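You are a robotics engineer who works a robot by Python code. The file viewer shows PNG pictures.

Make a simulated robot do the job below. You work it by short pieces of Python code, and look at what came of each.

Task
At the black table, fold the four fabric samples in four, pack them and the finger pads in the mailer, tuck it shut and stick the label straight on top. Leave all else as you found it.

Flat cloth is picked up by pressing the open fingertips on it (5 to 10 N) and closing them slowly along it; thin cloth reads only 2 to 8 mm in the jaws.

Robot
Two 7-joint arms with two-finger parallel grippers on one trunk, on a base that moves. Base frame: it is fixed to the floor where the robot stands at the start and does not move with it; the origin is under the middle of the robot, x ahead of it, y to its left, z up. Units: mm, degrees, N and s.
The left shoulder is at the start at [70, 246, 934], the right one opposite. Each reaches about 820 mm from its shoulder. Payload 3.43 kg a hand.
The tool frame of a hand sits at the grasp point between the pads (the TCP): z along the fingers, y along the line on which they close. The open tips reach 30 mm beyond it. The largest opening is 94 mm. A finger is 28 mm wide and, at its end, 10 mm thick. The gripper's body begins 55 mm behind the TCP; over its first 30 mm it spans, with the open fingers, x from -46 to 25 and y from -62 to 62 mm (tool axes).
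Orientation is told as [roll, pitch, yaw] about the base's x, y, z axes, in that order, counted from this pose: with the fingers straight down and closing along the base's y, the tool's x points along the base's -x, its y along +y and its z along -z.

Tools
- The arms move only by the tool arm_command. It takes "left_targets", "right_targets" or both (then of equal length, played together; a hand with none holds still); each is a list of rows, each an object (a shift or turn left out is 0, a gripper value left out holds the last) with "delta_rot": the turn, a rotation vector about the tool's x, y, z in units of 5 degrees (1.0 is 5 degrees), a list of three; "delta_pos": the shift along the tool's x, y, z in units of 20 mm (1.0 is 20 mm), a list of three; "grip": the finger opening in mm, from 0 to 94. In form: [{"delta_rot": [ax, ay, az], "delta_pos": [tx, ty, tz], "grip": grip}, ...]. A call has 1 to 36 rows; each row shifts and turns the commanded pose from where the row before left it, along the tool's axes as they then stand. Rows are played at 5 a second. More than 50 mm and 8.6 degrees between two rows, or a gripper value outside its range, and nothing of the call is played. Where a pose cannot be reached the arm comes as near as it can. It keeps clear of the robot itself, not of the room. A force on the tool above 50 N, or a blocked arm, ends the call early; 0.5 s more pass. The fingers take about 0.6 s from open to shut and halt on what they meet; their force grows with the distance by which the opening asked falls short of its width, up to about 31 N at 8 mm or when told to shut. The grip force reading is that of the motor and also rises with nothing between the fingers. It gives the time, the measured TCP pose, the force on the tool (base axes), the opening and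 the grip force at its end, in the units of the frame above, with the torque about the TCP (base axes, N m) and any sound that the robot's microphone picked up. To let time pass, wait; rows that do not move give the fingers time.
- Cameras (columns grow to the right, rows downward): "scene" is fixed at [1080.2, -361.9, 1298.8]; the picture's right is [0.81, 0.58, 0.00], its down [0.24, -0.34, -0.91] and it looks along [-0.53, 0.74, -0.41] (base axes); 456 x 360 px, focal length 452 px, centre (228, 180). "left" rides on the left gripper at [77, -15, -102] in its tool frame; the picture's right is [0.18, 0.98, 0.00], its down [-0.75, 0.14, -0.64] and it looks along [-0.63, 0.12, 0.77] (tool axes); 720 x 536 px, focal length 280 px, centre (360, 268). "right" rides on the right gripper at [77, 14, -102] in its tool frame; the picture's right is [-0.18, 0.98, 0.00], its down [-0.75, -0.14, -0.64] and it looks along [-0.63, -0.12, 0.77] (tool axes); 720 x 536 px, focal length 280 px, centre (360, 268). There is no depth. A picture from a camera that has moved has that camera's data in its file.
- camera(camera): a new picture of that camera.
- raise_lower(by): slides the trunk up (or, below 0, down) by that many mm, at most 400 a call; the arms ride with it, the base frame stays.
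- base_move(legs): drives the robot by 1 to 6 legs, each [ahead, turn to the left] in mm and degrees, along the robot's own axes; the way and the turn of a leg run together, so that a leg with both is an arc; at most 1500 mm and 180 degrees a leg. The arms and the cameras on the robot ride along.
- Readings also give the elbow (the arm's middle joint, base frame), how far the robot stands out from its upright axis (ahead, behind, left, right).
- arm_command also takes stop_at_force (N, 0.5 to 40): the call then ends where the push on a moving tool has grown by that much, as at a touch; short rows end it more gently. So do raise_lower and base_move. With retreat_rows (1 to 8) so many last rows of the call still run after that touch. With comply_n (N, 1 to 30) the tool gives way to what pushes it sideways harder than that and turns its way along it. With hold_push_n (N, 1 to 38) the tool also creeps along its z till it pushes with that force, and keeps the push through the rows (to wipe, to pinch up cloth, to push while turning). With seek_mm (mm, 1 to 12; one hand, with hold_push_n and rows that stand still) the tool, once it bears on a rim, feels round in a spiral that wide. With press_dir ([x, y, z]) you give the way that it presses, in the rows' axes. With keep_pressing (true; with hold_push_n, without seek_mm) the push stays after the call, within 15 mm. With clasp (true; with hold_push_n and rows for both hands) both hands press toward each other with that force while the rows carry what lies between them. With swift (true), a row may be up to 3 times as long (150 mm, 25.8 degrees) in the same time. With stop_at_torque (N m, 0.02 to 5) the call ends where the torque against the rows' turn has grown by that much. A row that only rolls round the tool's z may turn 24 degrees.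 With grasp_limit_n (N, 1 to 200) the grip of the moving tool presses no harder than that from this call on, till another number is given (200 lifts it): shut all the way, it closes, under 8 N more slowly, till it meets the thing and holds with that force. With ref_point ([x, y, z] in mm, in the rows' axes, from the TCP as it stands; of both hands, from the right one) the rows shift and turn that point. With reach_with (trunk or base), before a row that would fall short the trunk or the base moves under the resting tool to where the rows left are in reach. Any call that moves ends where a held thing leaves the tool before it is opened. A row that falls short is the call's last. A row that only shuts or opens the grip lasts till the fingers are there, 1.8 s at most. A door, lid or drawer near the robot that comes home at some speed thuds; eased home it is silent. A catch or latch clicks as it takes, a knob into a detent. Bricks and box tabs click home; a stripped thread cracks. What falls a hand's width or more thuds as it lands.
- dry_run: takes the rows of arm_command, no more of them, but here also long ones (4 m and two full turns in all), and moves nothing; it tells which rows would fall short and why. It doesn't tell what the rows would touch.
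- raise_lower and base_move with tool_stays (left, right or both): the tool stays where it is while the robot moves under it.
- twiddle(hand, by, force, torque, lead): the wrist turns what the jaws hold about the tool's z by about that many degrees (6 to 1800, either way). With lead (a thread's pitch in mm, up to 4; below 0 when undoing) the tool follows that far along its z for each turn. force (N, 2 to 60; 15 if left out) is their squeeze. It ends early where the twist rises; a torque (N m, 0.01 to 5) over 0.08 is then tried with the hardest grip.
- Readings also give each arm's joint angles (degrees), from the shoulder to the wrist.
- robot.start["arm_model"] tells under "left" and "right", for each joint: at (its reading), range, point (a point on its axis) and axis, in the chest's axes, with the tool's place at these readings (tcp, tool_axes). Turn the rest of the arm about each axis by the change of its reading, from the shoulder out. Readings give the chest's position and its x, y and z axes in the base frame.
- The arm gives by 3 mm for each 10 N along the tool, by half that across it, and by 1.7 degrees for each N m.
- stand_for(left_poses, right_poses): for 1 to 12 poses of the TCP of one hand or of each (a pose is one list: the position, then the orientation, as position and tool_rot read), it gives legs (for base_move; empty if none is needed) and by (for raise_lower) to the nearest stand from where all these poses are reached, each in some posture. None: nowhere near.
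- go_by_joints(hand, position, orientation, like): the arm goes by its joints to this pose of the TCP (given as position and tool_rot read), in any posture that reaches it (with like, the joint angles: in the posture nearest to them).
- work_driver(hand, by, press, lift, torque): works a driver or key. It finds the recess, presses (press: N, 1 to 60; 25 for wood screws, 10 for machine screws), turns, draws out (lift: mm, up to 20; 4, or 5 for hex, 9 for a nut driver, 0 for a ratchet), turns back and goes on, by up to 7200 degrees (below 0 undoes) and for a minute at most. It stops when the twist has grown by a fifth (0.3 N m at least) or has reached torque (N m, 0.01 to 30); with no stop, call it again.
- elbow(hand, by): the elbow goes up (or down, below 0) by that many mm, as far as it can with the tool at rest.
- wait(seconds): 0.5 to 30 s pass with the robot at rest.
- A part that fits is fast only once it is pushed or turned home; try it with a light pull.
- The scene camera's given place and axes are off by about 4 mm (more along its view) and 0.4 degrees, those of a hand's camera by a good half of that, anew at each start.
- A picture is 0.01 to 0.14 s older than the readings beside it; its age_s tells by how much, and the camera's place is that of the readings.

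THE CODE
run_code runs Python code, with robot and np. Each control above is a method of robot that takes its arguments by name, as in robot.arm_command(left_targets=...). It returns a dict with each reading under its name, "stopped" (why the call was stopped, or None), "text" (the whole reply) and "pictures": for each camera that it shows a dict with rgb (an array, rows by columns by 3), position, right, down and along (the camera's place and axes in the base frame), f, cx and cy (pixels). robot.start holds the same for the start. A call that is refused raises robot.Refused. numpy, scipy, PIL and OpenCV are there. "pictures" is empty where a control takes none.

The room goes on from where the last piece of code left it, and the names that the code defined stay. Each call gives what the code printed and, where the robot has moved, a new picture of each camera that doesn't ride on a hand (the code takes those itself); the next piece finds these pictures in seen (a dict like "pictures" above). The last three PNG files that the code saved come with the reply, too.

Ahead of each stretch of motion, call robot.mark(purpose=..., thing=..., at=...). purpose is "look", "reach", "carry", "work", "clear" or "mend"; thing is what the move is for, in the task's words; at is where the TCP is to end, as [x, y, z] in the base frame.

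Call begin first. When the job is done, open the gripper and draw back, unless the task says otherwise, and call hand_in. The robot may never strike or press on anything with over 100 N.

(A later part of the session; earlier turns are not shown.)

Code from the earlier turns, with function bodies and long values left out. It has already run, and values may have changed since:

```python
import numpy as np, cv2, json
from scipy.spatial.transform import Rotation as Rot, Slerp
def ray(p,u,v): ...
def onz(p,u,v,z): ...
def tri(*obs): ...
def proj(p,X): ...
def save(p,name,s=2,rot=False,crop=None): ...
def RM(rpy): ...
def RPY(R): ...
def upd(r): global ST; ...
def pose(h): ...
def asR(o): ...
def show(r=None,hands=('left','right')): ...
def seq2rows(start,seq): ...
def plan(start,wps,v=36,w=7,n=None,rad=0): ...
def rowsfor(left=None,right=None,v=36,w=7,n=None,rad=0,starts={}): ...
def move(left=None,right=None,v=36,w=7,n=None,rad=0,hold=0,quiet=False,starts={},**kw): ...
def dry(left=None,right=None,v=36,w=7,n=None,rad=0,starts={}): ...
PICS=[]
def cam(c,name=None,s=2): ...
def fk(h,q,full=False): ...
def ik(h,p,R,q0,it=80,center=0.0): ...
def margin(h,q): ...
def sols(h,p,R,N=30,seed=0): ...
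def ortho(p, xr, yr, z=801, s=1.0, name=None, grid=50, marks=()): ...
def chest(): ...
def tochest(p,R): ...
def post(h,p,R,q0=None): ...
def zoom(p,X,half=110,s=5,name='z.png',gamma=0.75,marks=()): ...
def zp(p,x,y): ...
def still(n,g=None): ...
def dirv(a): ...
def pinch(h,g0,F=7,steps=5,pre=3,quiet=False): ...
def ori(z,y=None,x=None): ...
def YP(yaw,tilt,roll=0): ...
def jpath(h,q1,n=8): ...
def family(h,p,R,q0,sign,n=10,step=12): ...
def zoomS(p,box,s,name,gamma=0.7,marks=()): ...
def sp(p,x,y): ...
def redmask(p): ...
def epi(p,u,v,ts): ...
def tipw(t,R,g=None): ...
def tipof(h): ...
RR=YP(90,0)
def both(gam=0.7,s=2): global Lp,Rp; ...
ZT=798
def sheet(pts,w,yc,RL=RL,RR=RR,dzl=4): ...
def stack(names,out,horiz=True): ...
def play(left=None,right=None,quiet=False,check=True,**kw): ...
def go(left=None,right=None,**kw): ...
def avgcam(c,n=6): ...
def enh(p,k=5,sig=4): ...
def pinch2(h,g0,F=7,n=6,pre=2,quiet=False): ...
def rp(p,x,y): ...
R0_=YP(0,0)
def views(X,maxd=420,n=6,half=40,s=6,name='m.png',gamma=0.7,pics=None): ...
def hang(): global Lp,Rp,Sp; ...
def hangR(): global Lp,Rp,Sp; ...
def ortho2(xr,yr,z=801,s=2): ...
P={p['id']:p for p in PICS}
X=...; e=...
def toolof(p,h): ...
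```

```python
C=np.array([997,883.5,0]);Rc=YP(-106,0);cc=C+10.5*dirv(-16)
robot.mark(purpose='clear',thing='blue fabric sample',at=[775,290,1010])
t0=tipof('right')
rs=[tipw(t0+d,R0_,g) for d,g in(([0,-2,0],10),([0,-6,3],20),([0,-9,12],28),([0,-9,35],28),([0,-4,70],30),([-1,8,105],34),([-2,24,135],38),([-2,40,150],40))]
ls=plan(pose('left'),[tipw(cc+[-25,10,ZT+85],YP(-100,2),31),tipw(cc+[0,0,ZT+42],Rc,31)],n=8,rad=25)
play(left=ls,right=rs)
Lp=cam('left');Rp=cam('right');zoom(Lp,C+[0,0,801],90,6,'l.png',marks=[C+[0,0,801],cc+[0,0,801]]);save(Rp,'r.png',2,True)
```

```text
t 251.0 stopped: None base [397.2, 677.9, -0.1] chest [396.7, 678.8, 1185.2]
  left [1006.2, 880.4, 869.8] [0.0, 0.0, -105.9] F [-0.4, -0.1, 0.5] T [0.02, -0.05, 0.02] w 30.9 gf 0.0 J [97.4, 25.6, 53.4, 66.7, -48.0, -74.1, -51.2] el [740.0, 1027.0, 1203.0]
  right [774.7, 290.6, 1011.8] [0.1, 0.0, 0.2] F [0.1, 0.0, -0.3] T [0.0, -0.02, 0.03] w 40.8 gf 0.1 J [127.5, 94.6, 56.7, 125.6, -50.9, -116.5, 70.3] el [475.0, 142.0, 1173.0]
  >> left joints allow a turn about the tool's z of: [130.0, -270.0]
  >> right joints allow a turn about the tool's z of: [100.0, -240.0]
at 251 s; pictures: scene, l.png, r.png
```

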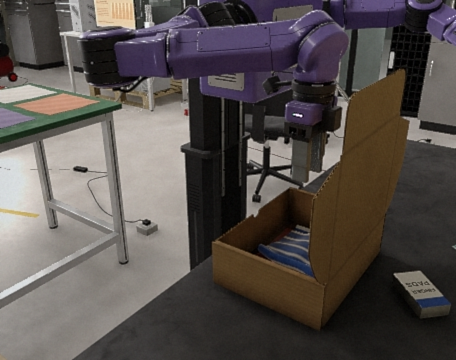

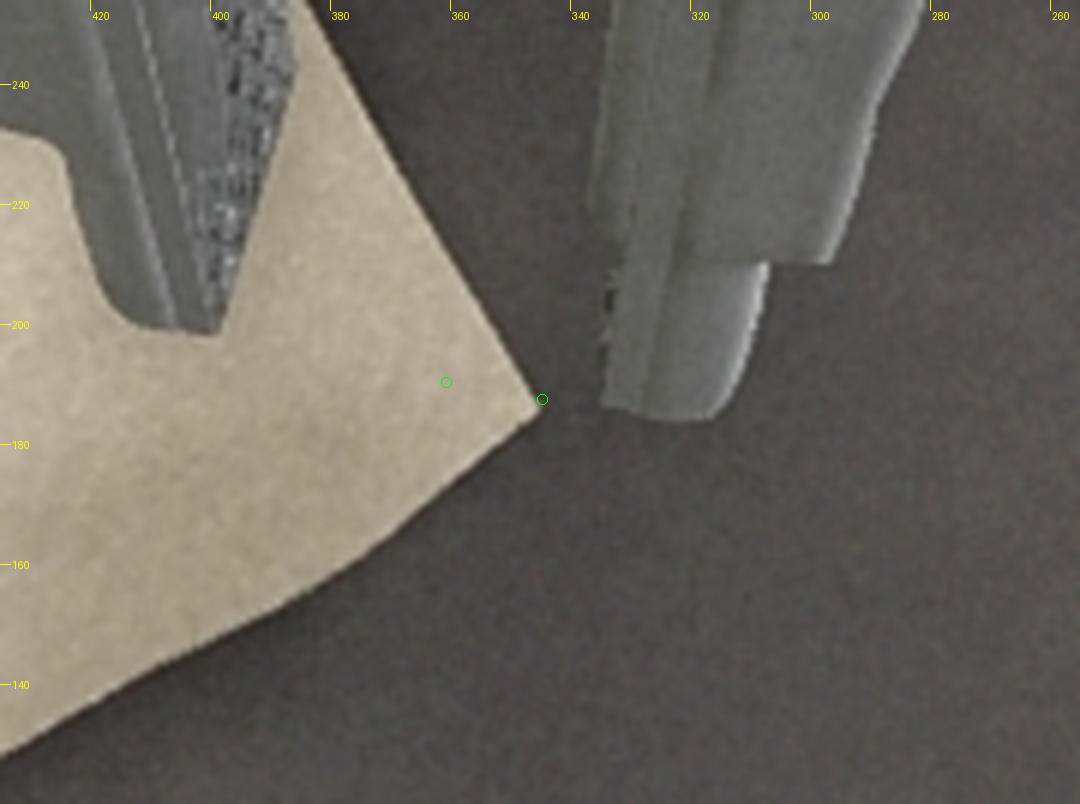

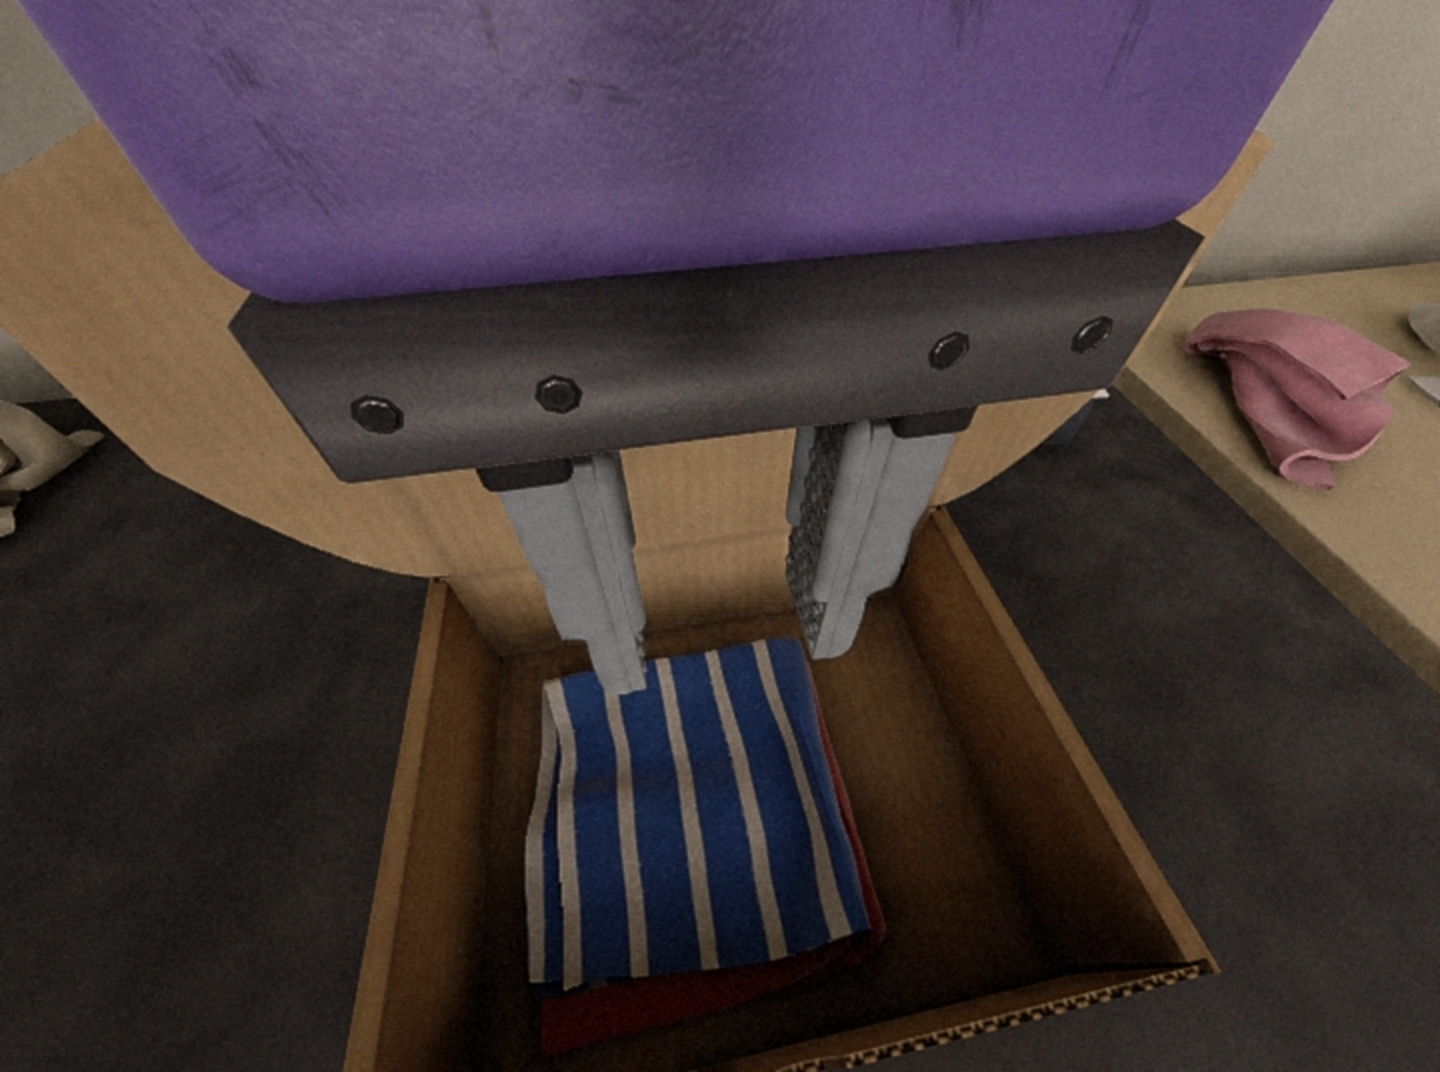

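```python
cc=np.array([1007.5,881.5,0])
robot.mark(purpose='reach',thing='cream fabric sample',at=[1007.5,881.5,833])
go(left=[tipw(cc+[0,0,ZT+7],Rc,31)],v=16,quiet=True)
r=pinch2('left',31,F=6.5)
Lp=cam('left');zoom(Lp,tipof('left'),70,7,'l.png')
```

```text
t 255.7 stopped: None base [397.2, 677.9, -0.1] chest [396.2, 678.6, 1185.2]
  left [1008.5, 881.2, 831.5] [0.0, 0.2, -105.9] F [-0.2, -0.4, 6.3] T [-0.01, -0.02, 0.02] w 2.0 gf 30.7 J [92.7, 22.8, 52.3, 61.6, -48.9, -70.3, -54.2] el [745.0, 1014.0, 1180.0]
  >> left joints allow a turn about the tool's z of: [120.0, -270.0]
at 256 s; pictures: scene, l.png
```

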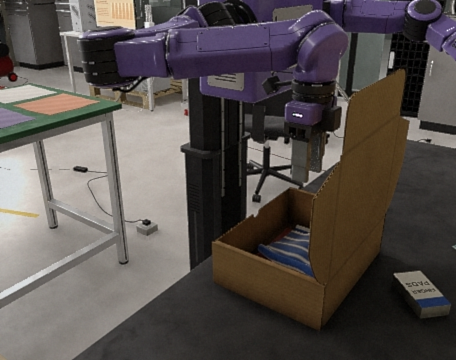

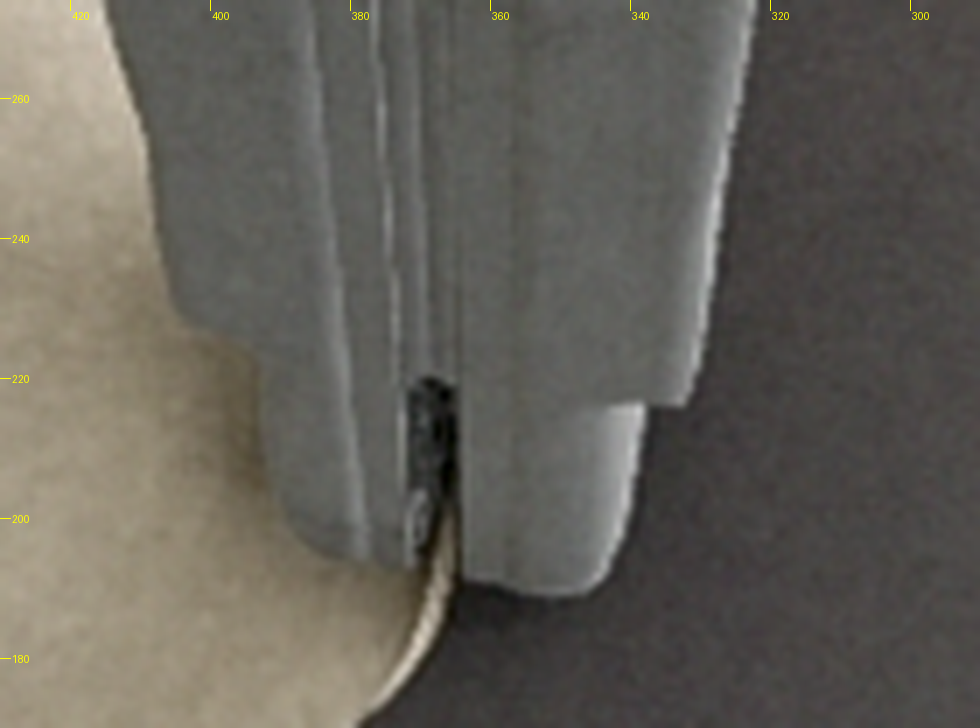

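```python
robot.mark(purpose='carry',thing='cream fabric sample',at=[902,920,1242])
r=go(left=[([1012,878,900],Rc),([1010,872,1030],YP(-103,0)),([965,890,1170],YP(-97,0)),([902,920,1242],YP(-90,0))],
     right=[([775,420,1075],YP(15,5)),([790,570,1085],YP(48,32)),([846,705,1050],YP(75,62),42)],v=28,w=6,rad=40)
upd(robot.wait(seconds=1.0));
```

```text
t 260.1 stopped: None base [397.2, 677.9, -0.1] chest [396.9, 678.7, 1185.1]
  left [902.6, 921.1, 1238.5] [-0.3, 0.2, -90.5] F [0.0, -0.2, 0.2] T [0.04, 0.01, -0.04] w 2.0 gf 30.7 J [147.2, 38.4, 49.6, 85.7, -9.2, -118.0, -16.9] el [616.0, 1086.0, 1377.0]
  right [847.0, 704.7, 1050.2] [0.0, -61.8, 74.8] F [-0.4, 0.6, -1.0] T [0.07, -0.09, -0.03] w 40.8 gf 0.1 J [94.5, 47.9, 77.5, 121.6, -82.7, -21.8, 0.9] el [680.0, 236.0, 1196.0]
  >> left joints allow a turn about the tool's z of: [200.0, -240.0]
  >> right joints allow a turn about the tool's z of: [320.0, -170.0]
at 262 s; pictures: scene
```

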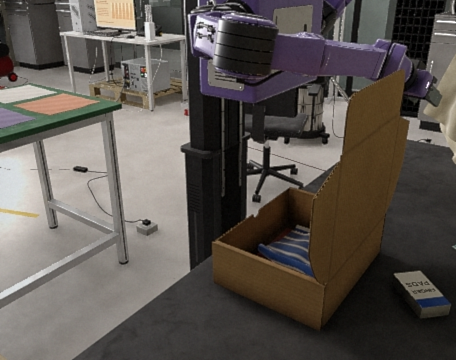

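```python
hang();save(Rp,'r.png',2,True)
```

```text
at 264 s; pictures: z1.png, z2.png, r.png
```

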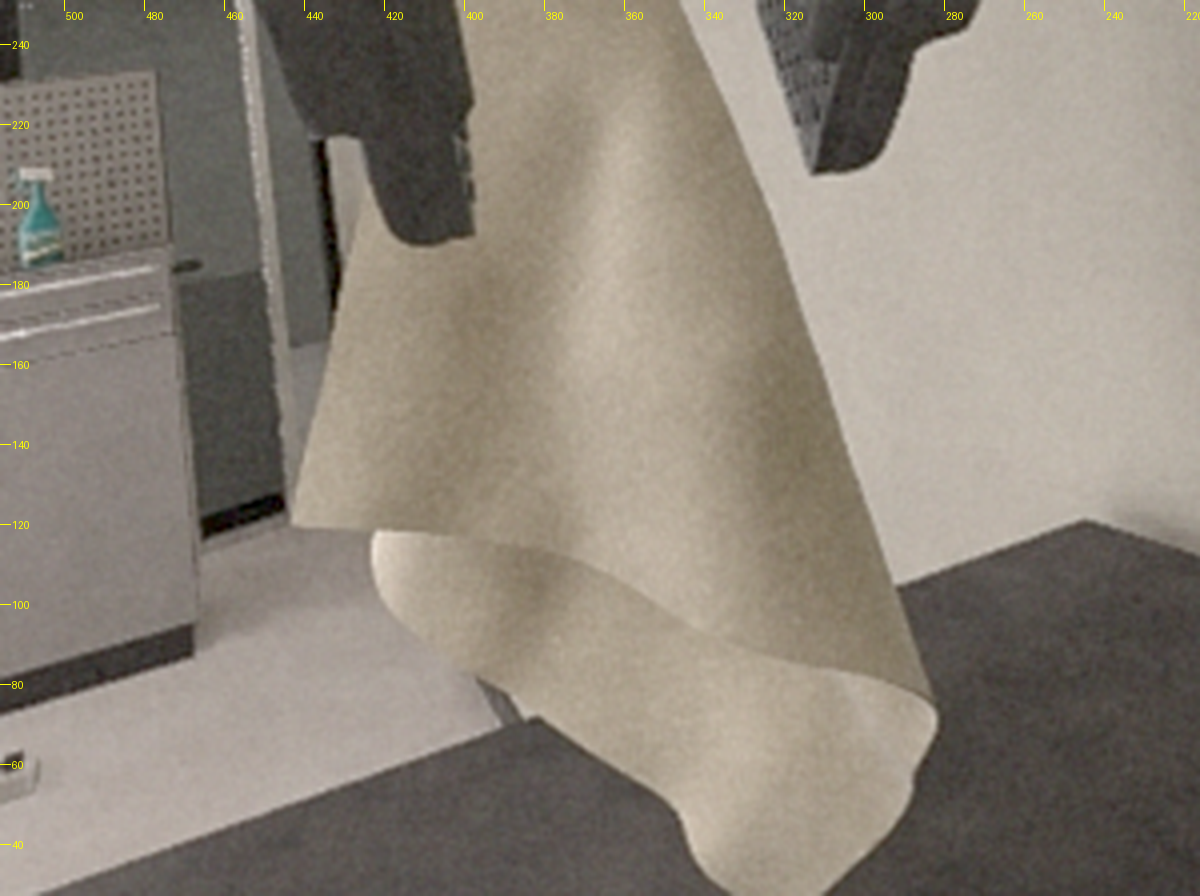

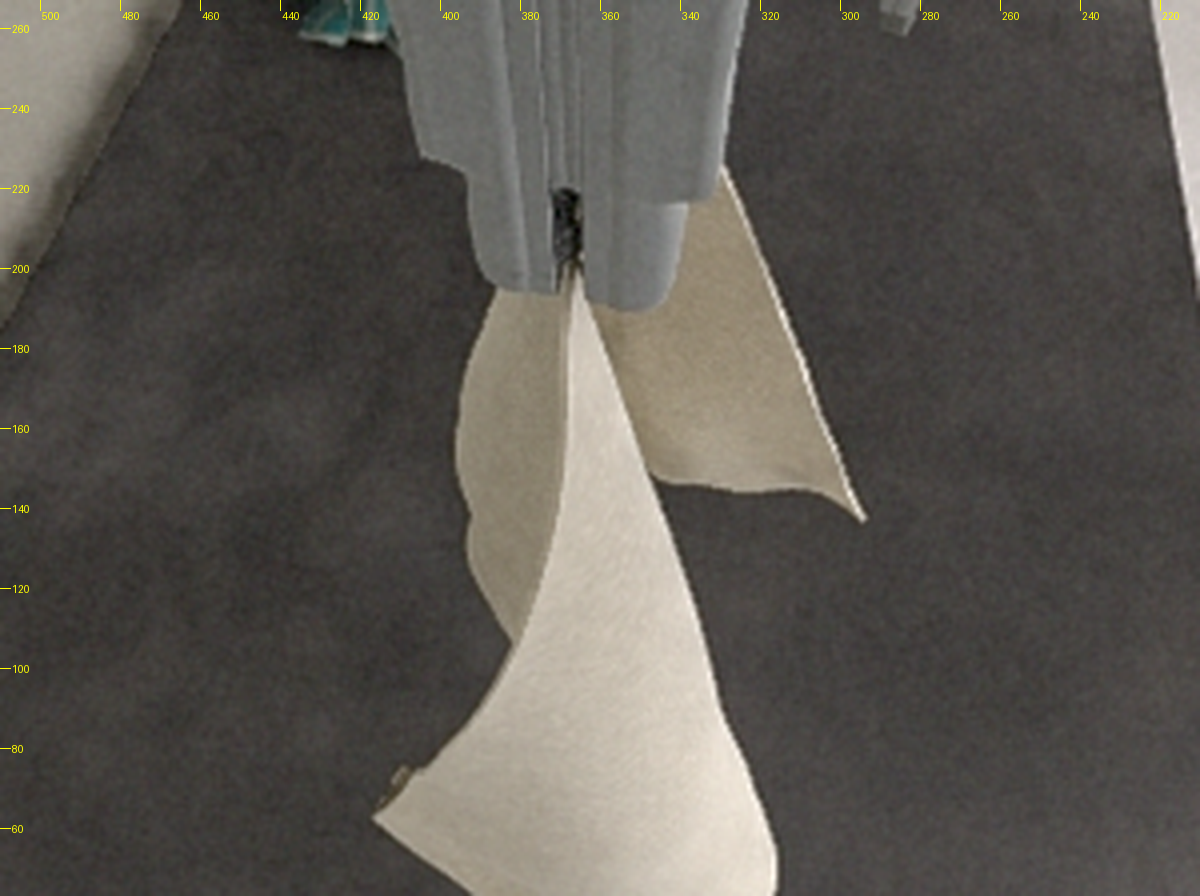

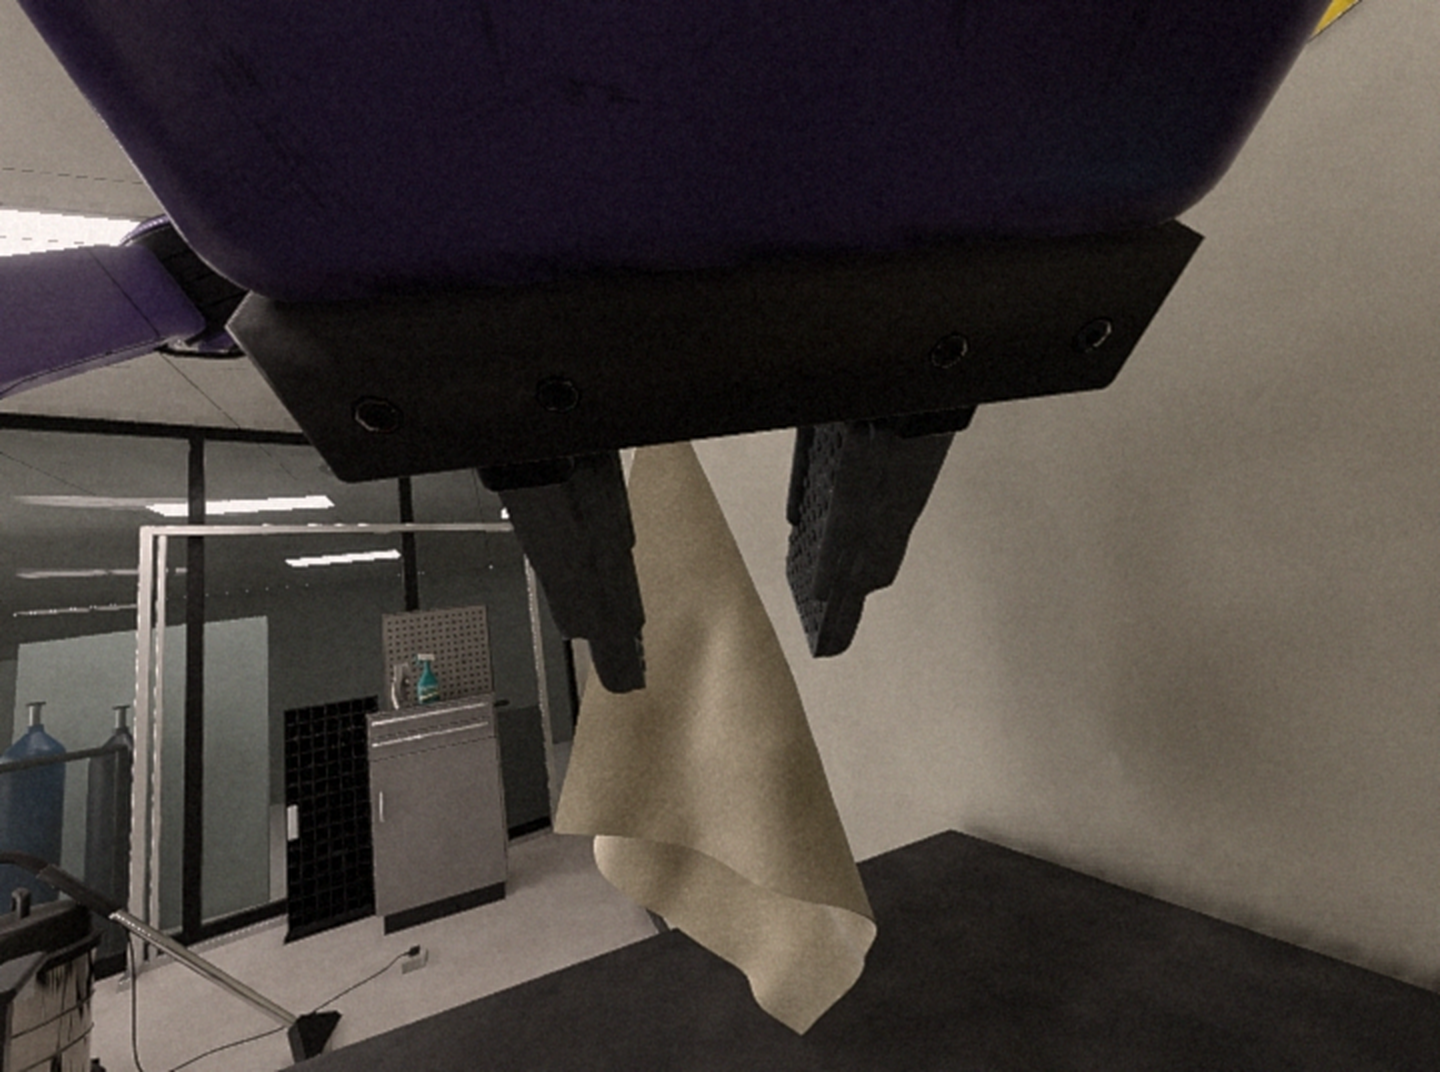

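```python
T=tipof('left');print(T)
X,e=tri(zp(Rp,293,524),zp(Lp,865,521));print(X,e,np.linalg.norm(X-T))
# lower edge of flap: points along it
def epi(o1,pl,pts):
    best=[]
    for a,b in zip(pts[:-1],pts[1:]):
        for s in np.linspace(0,1,21):
            q=np.array(a)*(1-s)+np.array(b)*s
            X_,e=tri(o1,zp(pl,*q));best.append((e[0],X_.round(1),q))
    return min(best,key=lambda t:t[0])
for q in((370,528),(480,537),(600,570)): print(epi(zp(Rp,*q),Lp,[(865,521),(825,494),(790,488),(740,492),(665,482),(650,470)]))
for q in((330,340),(365,200)): print(epi(zp(Rp,*q),Lp,[(865,521),(725,168)]))
o,d=ray(*zp(Lp,373,818));ts=np.linspace(100,500,401);k=np.argmin([abs(np.linalg.norm(o+d*t-T)-283) for t in ts]);print('other',o+d*ts[k])
```

```text
[ 902.6  921.4 1208.5]
[818.8 884.4 958.4] [4.1, 4.1] 266.3557774571115
(0.0, array([831.4, 879. , 955.1]), array([837. , 502.1]))
(0.1, array([856.5, 877.5, 947. ]), array([757.5, 490.6]))
(0.2, array([884.5, 875.9, 932.6]), array([672.5, 483. ]))
(0.6, array([829. , 895.6, 996.7]), array([865., 521.]))
(0.3, array([ 840.9,  892.9, 1029.7]), array([844., 468.]))
other [957.8 984.9 938.5]
at 264 s; pictures: none, as the robot has not moved
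```

```python
robot.mark(purpose='reach',thing='cream fabric sample',at=[845,738,995])
r=go(left=[([885,920,1242],YP(-20,0))],right=[tipw([857,760,988],YP(63,72),44)],v=20,w=6)
upd(robot.wait(seconds=1.0));
```

```text
t 267.9 stopped: None base [397.2, 677.9, -0.1] chest [397.0, 679.1, 1185.3]
  left [885.7, 920.7, 1242.4] [-0.3, 0.0, -19.7] F [0.1, 0.1, 0.1] T [0.0, 0.01, -0.01] w 2.0 gf 31.0 J [161.4, 28.9, 29.5, 89.7, -0.2, -105.6, 39.3] el [576.0, 1052.0, 1424.0]
  right [844.7, 734.8, 997.2] [0.0, -72.1, 63.3] F [-0.7, 1.6, -1.0] T [0.04, -0.13, -0.14] w 43.9 gf 0.1 J [57.7, 43.5, 98.6, 122.6, -145.6, -26.2, 44.0] el [662.0, 253.0, 1066.0]
  >> left joints allow a turn about the tool's z of: [270.0, -170.0]
  >> right joints allow a turn about the tool's z of: [170.0, -240.0]
at 270 s; pictures: scene
```

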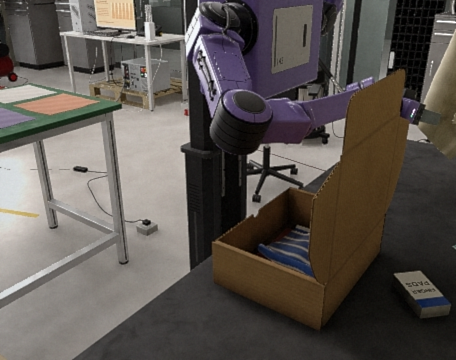

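```python
hang();zoom(Rp,[891,829,975],130,4,'z1.png',0.6)
```

```text
at 272 s; pictures: z2.png, z1.png
```

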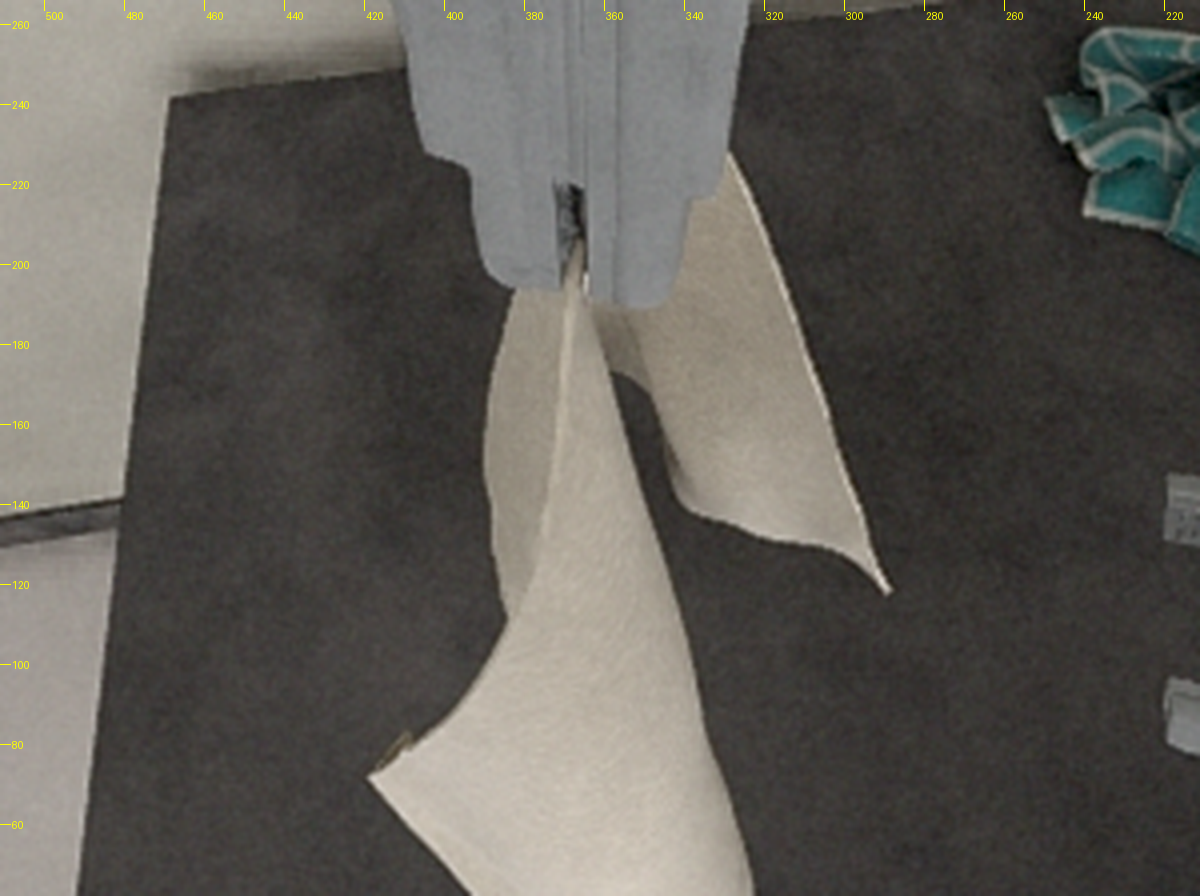

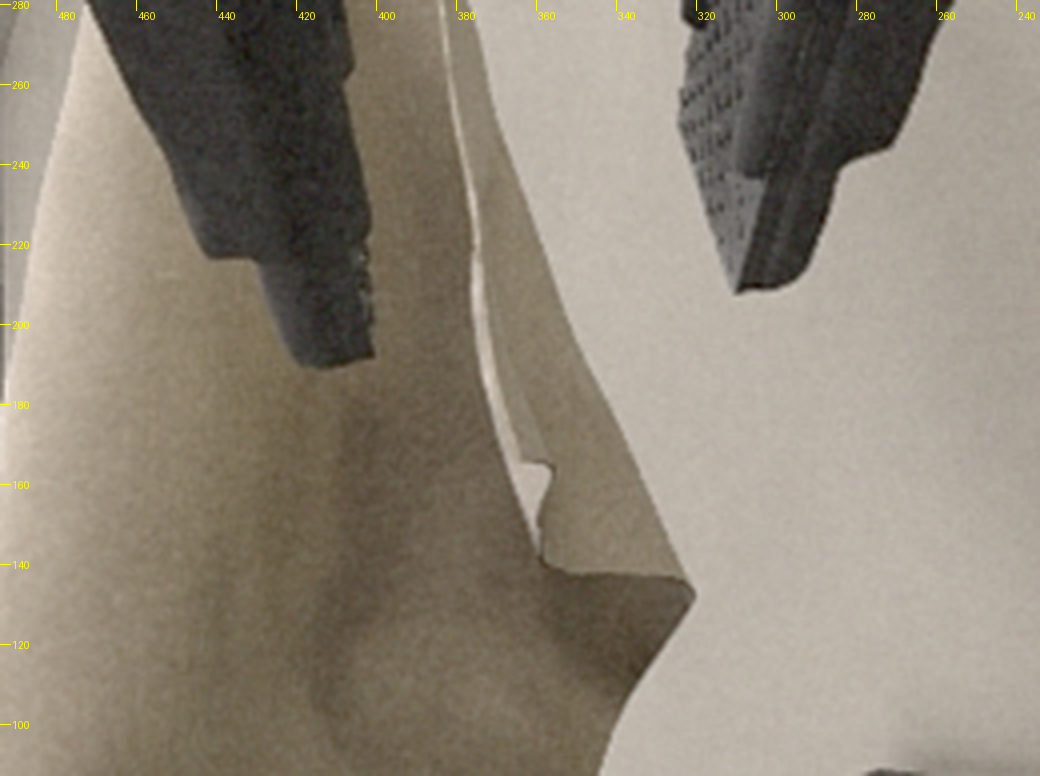

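```python
T=tipof('left')
X,e=tri(zp(Rp,519,461),zp(Lp,889,594));print(X,e,np.linalg.norm(X-T))
for q in((550,468),(540,520),(545,565),(600,575)): print(epi(zp(Rp,*q),Lp,[(889,594),(860,562),(830,548),(770,540),(690,513),(665,460),(650,390),(610,372)]))
for q in((495,370),(480,260),(460,130)): print(epi(zp(Rp,*q),Lp,[(889,594),(866,540),(825,410),(760,215),(728,152)]))
Lp2=cam('left');Rp2=cam('right');zoom(Rp2,X,40,8,'a.png',0.6,marks=[X]);zoom(Lp2,X,40,8,'b.png',0.7,marks=[X]);stack(['a.png','b.png'],'z.png')
```

```text
[879.5 827.9 959.8] [7.0, 7.0] 269.2768739063999
(0.0, array([932.4, 892.8, 961.4]), array([659., 432.]))
(0.1, array([925.9, 891. , 949.9]), array([666.2, 462.7]))
(0.0, array([924. , 888.7, 939.9]), array([672.5, 475.9]))
(0.0, array([939.7, 890. , 935. ]), array([659.8, 435.5]))
(0.3, array([891. , 839.1, 980.1]), array([859.9, 520.5]))
(0.1, array([ 895.9,  846. , 1004.6]), array([847.5, 481.5]))
(0.1, array([ 900.9,  854.9, 1038.1]), array([831.2, 429.5]))
at 273 s; pictures: z.png
```

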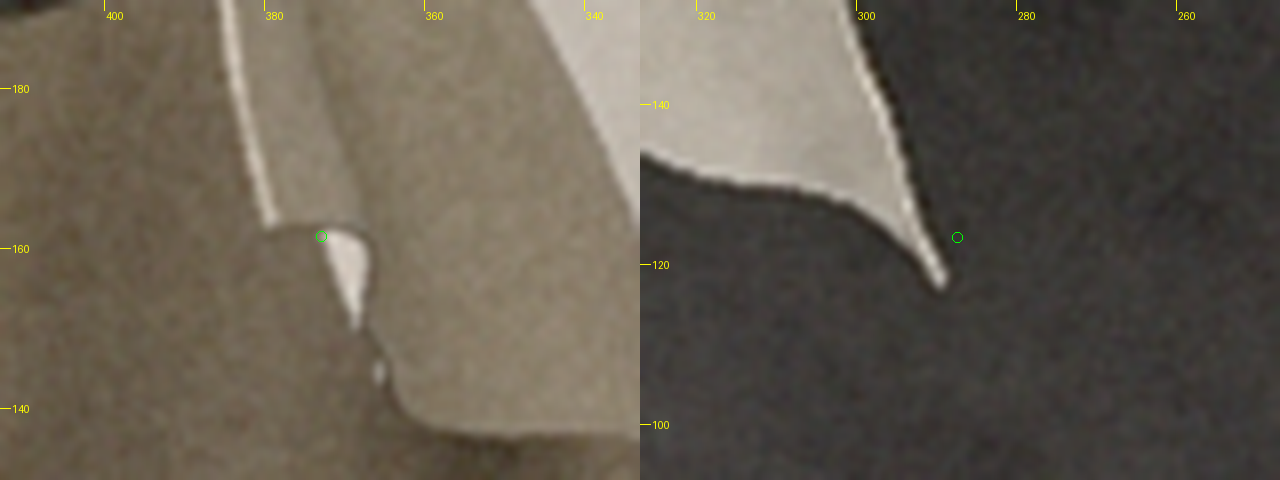

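```python
X,e=tri(zp(Rp2,270,228),zp(Lp2,943-640,290));print(X,e,np.linalg.norm(X-T))
for q in((320,226),(360,235),(370,260)): print(epi(zp(Rp2,*q),Lp2,[(303,290),(260,240),(210,205),(130,190),(50,175),(0,150)]))
for q in((245,130),(225,10)): print(epi(zp(Rp2,*q),Lp2,[(303,290),(270,210),(245,110),(205,0)]))
```

```text
[874.2 831.7 960.9] [2.0, 2.0] 267.1380115522204
(0.6, array([886.6, 842.7, 961. ]), array([212.5, 206.7]))
(2.2, array([888.4, 841.4, 959.1]), array([212.5, 206.7]))
(2.1, array([889.1, 841.2, 956.7]), array([210., 205.]))
(0.1, array([877.2, 836. , 970.6]), array([284.9, 246. ]))
(0.0, array([878.7, 839.6, 982.5]), array([273.3, 218. ]))
at 273 s; pictures: none, as the robot has not moved
```

```python
Rg=YP(55,72);g=X+19*dirv(48)+[0,0,11]
robot.mark(purpose='reach',thing='cream fabric sample',at=list(g-30*Rg[:,2]))
go(right=[tipw(g-45*Rg[:,2],Rg,40),tipw(g,Rg,40)],v=16,w=4,rad=15,quiet=True)
r=upd(robot.arm_command(right_targets=[dict(delta_pos=[0,0,0],grip=0)]));show(r,['right'])
Lp=cam('left');Rp=cam('right');zoom(Rp,tipof('right'),70,5,'a.png',0.6);zoom(Lp,tipof('right'),70,5,'b.png',0.7);stack(['a.png','b.png'],'z.png')
```

```text
t 275.8 stopped: None base [397.2, 677.9, -0.1] chest [397.0, 679.2, 1185.3]
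  right [870.4, 822.8, 981.7] [0.7, -71.9, 54.3] F [-0.4, 1.3, -1.1] T [0.05, -0.17, -0.1] w 1.7 gf 30.9 J [49.2, 21.6, 104.1, 108.9, -157.8, -41.7, 55.0] el [682.0, 351.0, 1008.0]
  >> right joints allow a turn about the tool's z of: [130.0, -240.0]
at 276 s; pictures: scene, z.png
```

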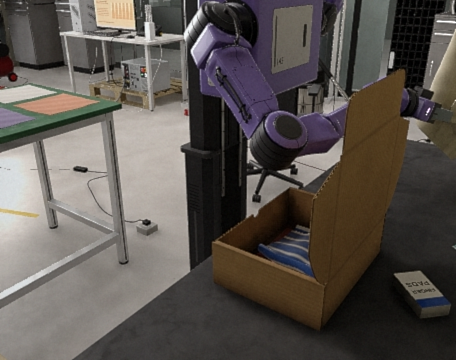

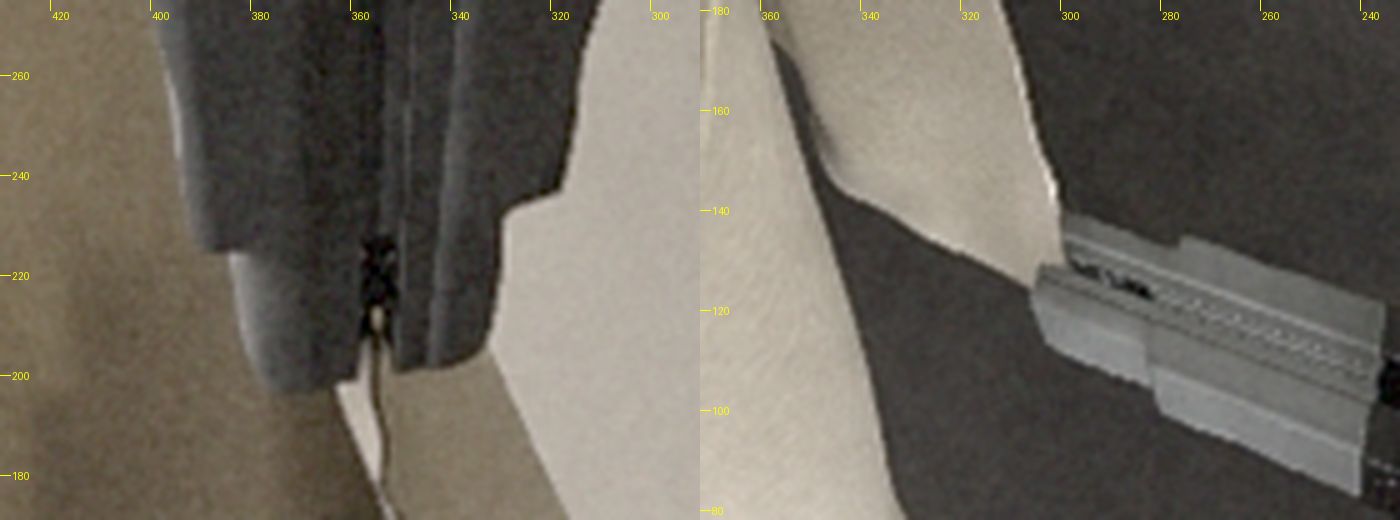

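```python
RL0=YP(-90,0)
Lw=[tipw([852,915,1215],YP(-40,0)),tipw([805,905,1203],YP(-60,0)),tipw([755,897,1160],YP(-78,0)),tipw([712,895,1122],RL0)]
Rw=[tipw([852,750,1028],YP(65,50)),tipw([805,683,1088],YP(75,28)),tipw([755,647,1114],YP(84,10)),tipw([712,637,1120],RR)]
def sync(Lw,Rw,ns):
    ls=[];rs=[];a=pose('left');b=pose('right')
    for l,r_,n in zip(Lw,Rw,ns):
        ls+=plan(a,[l],n=n);rs+=plan(b,[r_],n=n);a=(ls[-1][0],ls[-1][1]);b=(rs[-1][0],rs[-1][1])
    return ls,rs
ls,rs=sync(Lw,Rw,[4,4,3,3])
print([round(np.linalg.norm((l[0]+30*l[1][:,2])-(r_[0]+30*r_[1][:,2]))) for l,r_ in zip(ls,rs)])
a,b=sheet([(706,292),(714,256),(830,180),(962,72),(850,98),(740,58),(715,12)],260,766,RL0,RR,2)
ls2,rs2=sync(Lw+a,Rw+b,[4,4,3,3,1,1,4,4,3,3,2])
t=robot.dry_run(left_targets=seq2rows(pose('left'),ls2),right_targets=seq2rows(pose('right'),rs2));print(t['text'])
```

```text
[247, 245, 246, 249, 246, 245, 247, 250, 249, 250, 254, 255, 256, 258]
every row is in reach
at 276 s; pictures: scene
```

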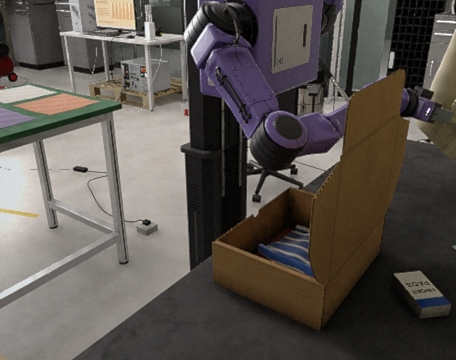

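```python
robot.mark(purpose='work',thing='cream fabric sample',at=[712,637,1150])
ls,rs=sync(Lw,Rw,[5,4,4,3])
play(left=ls,right=rs)
both()
```

```text
t 280.0 stopped: None base [397.2, 677.9, -0.1] chest [397.0, 679.2, 1185.5]
  left [712.5, 894.9, 1151.4] [0.1, -0.3, -89.7] F [-0.2, 0.0, 0.3] T [-0.03, -0.02, 0.04] w 2.0 gf 31.4 J [151.1, 68.1, 60.7, 136.1, -16.2, -116.7, 13.5] el [546.0, 1184.0, 1294.0]
  right [711.4, 636.6, 1148.7] [-0.2, 0.2, 89.7] F [0.5, -0.1, -0.3] T [0.03, 0.04, -0.02] w 1.7 gf 31.2 J [117.8, 32.0, 93.8, 122.6, -23.0, -113.4, 39.4] el [695.0, 303.0, 1309.0]
  >> left joints allow a turn about the tool's z of: [230.0, -170.0]
  >> right joints allow a turn about the tool's z of: [180.0, -250.0]
at 281 s; pictures: scene, l.png, r.png
```

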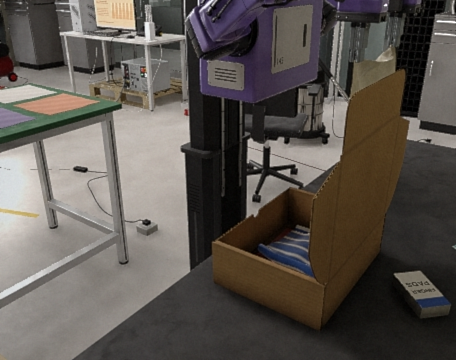

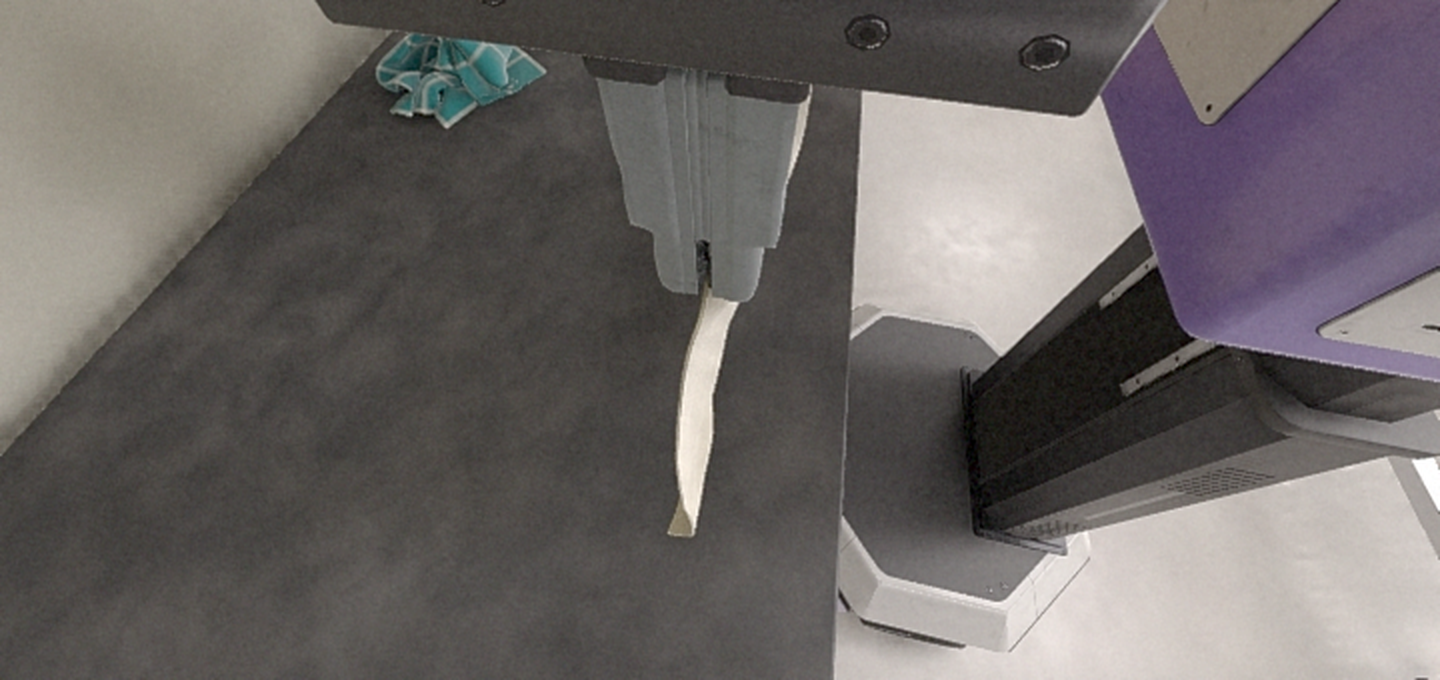

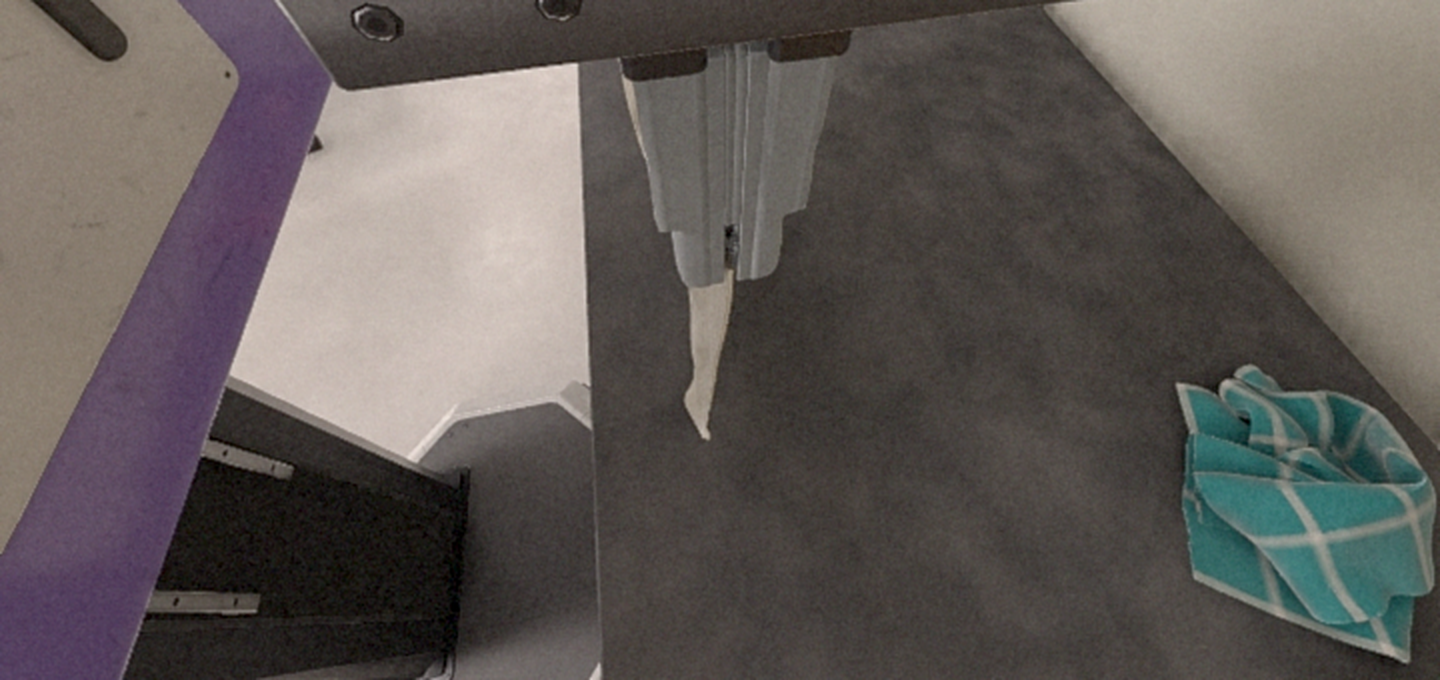

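```python
robot.mark(purpose='work',thing='cream fabric sample',at=[962,636,ZT+72+30])
a,b=sheet([(706,292),(714,256),(830,180),(962,72)],261,766,RL0,RR,0)
r=go(left=a,right=b,v=20,rad=15)
both();ortho2((650,1000),(590,940),801,2)
```

```text
t 286.7 stopped: None base [397.2, 677.9, -0.1] chest [396.6, 679.1, 1185.2]
  left [961.0, 895.7, 900.2] [0.0, 0.3, -90.5] F [-0.4, 0.1, 0.1] T [-0.04, -0.04, 0.04] w 2.0 gf 30.7 J [100.5, 38.0, 59.3, 84.4, -56.2, -79.6, -25.6] el [711.0, 1082.0, 1215.0]
  right [961.5, 637.9, 900.4] [0.0, -0.3, 90.1] F [-0.4, 0.6, 0.1] T [-0.08, -0.08, -0.02] w 1.7 gf 31.0 J [80.4, 15.5, 88.1, 70.3, -66.6, -99.2, -4.6] el [748.0, 382.0, 1137.0]
  >> left joints allow a turn about the tool's z of: [150.0, -260.0]
  >> right joints allow a turn about the tool's z of: [220.0, -170.0]
at 287 s; pictures: scene, l.png, r.png, o.png
```

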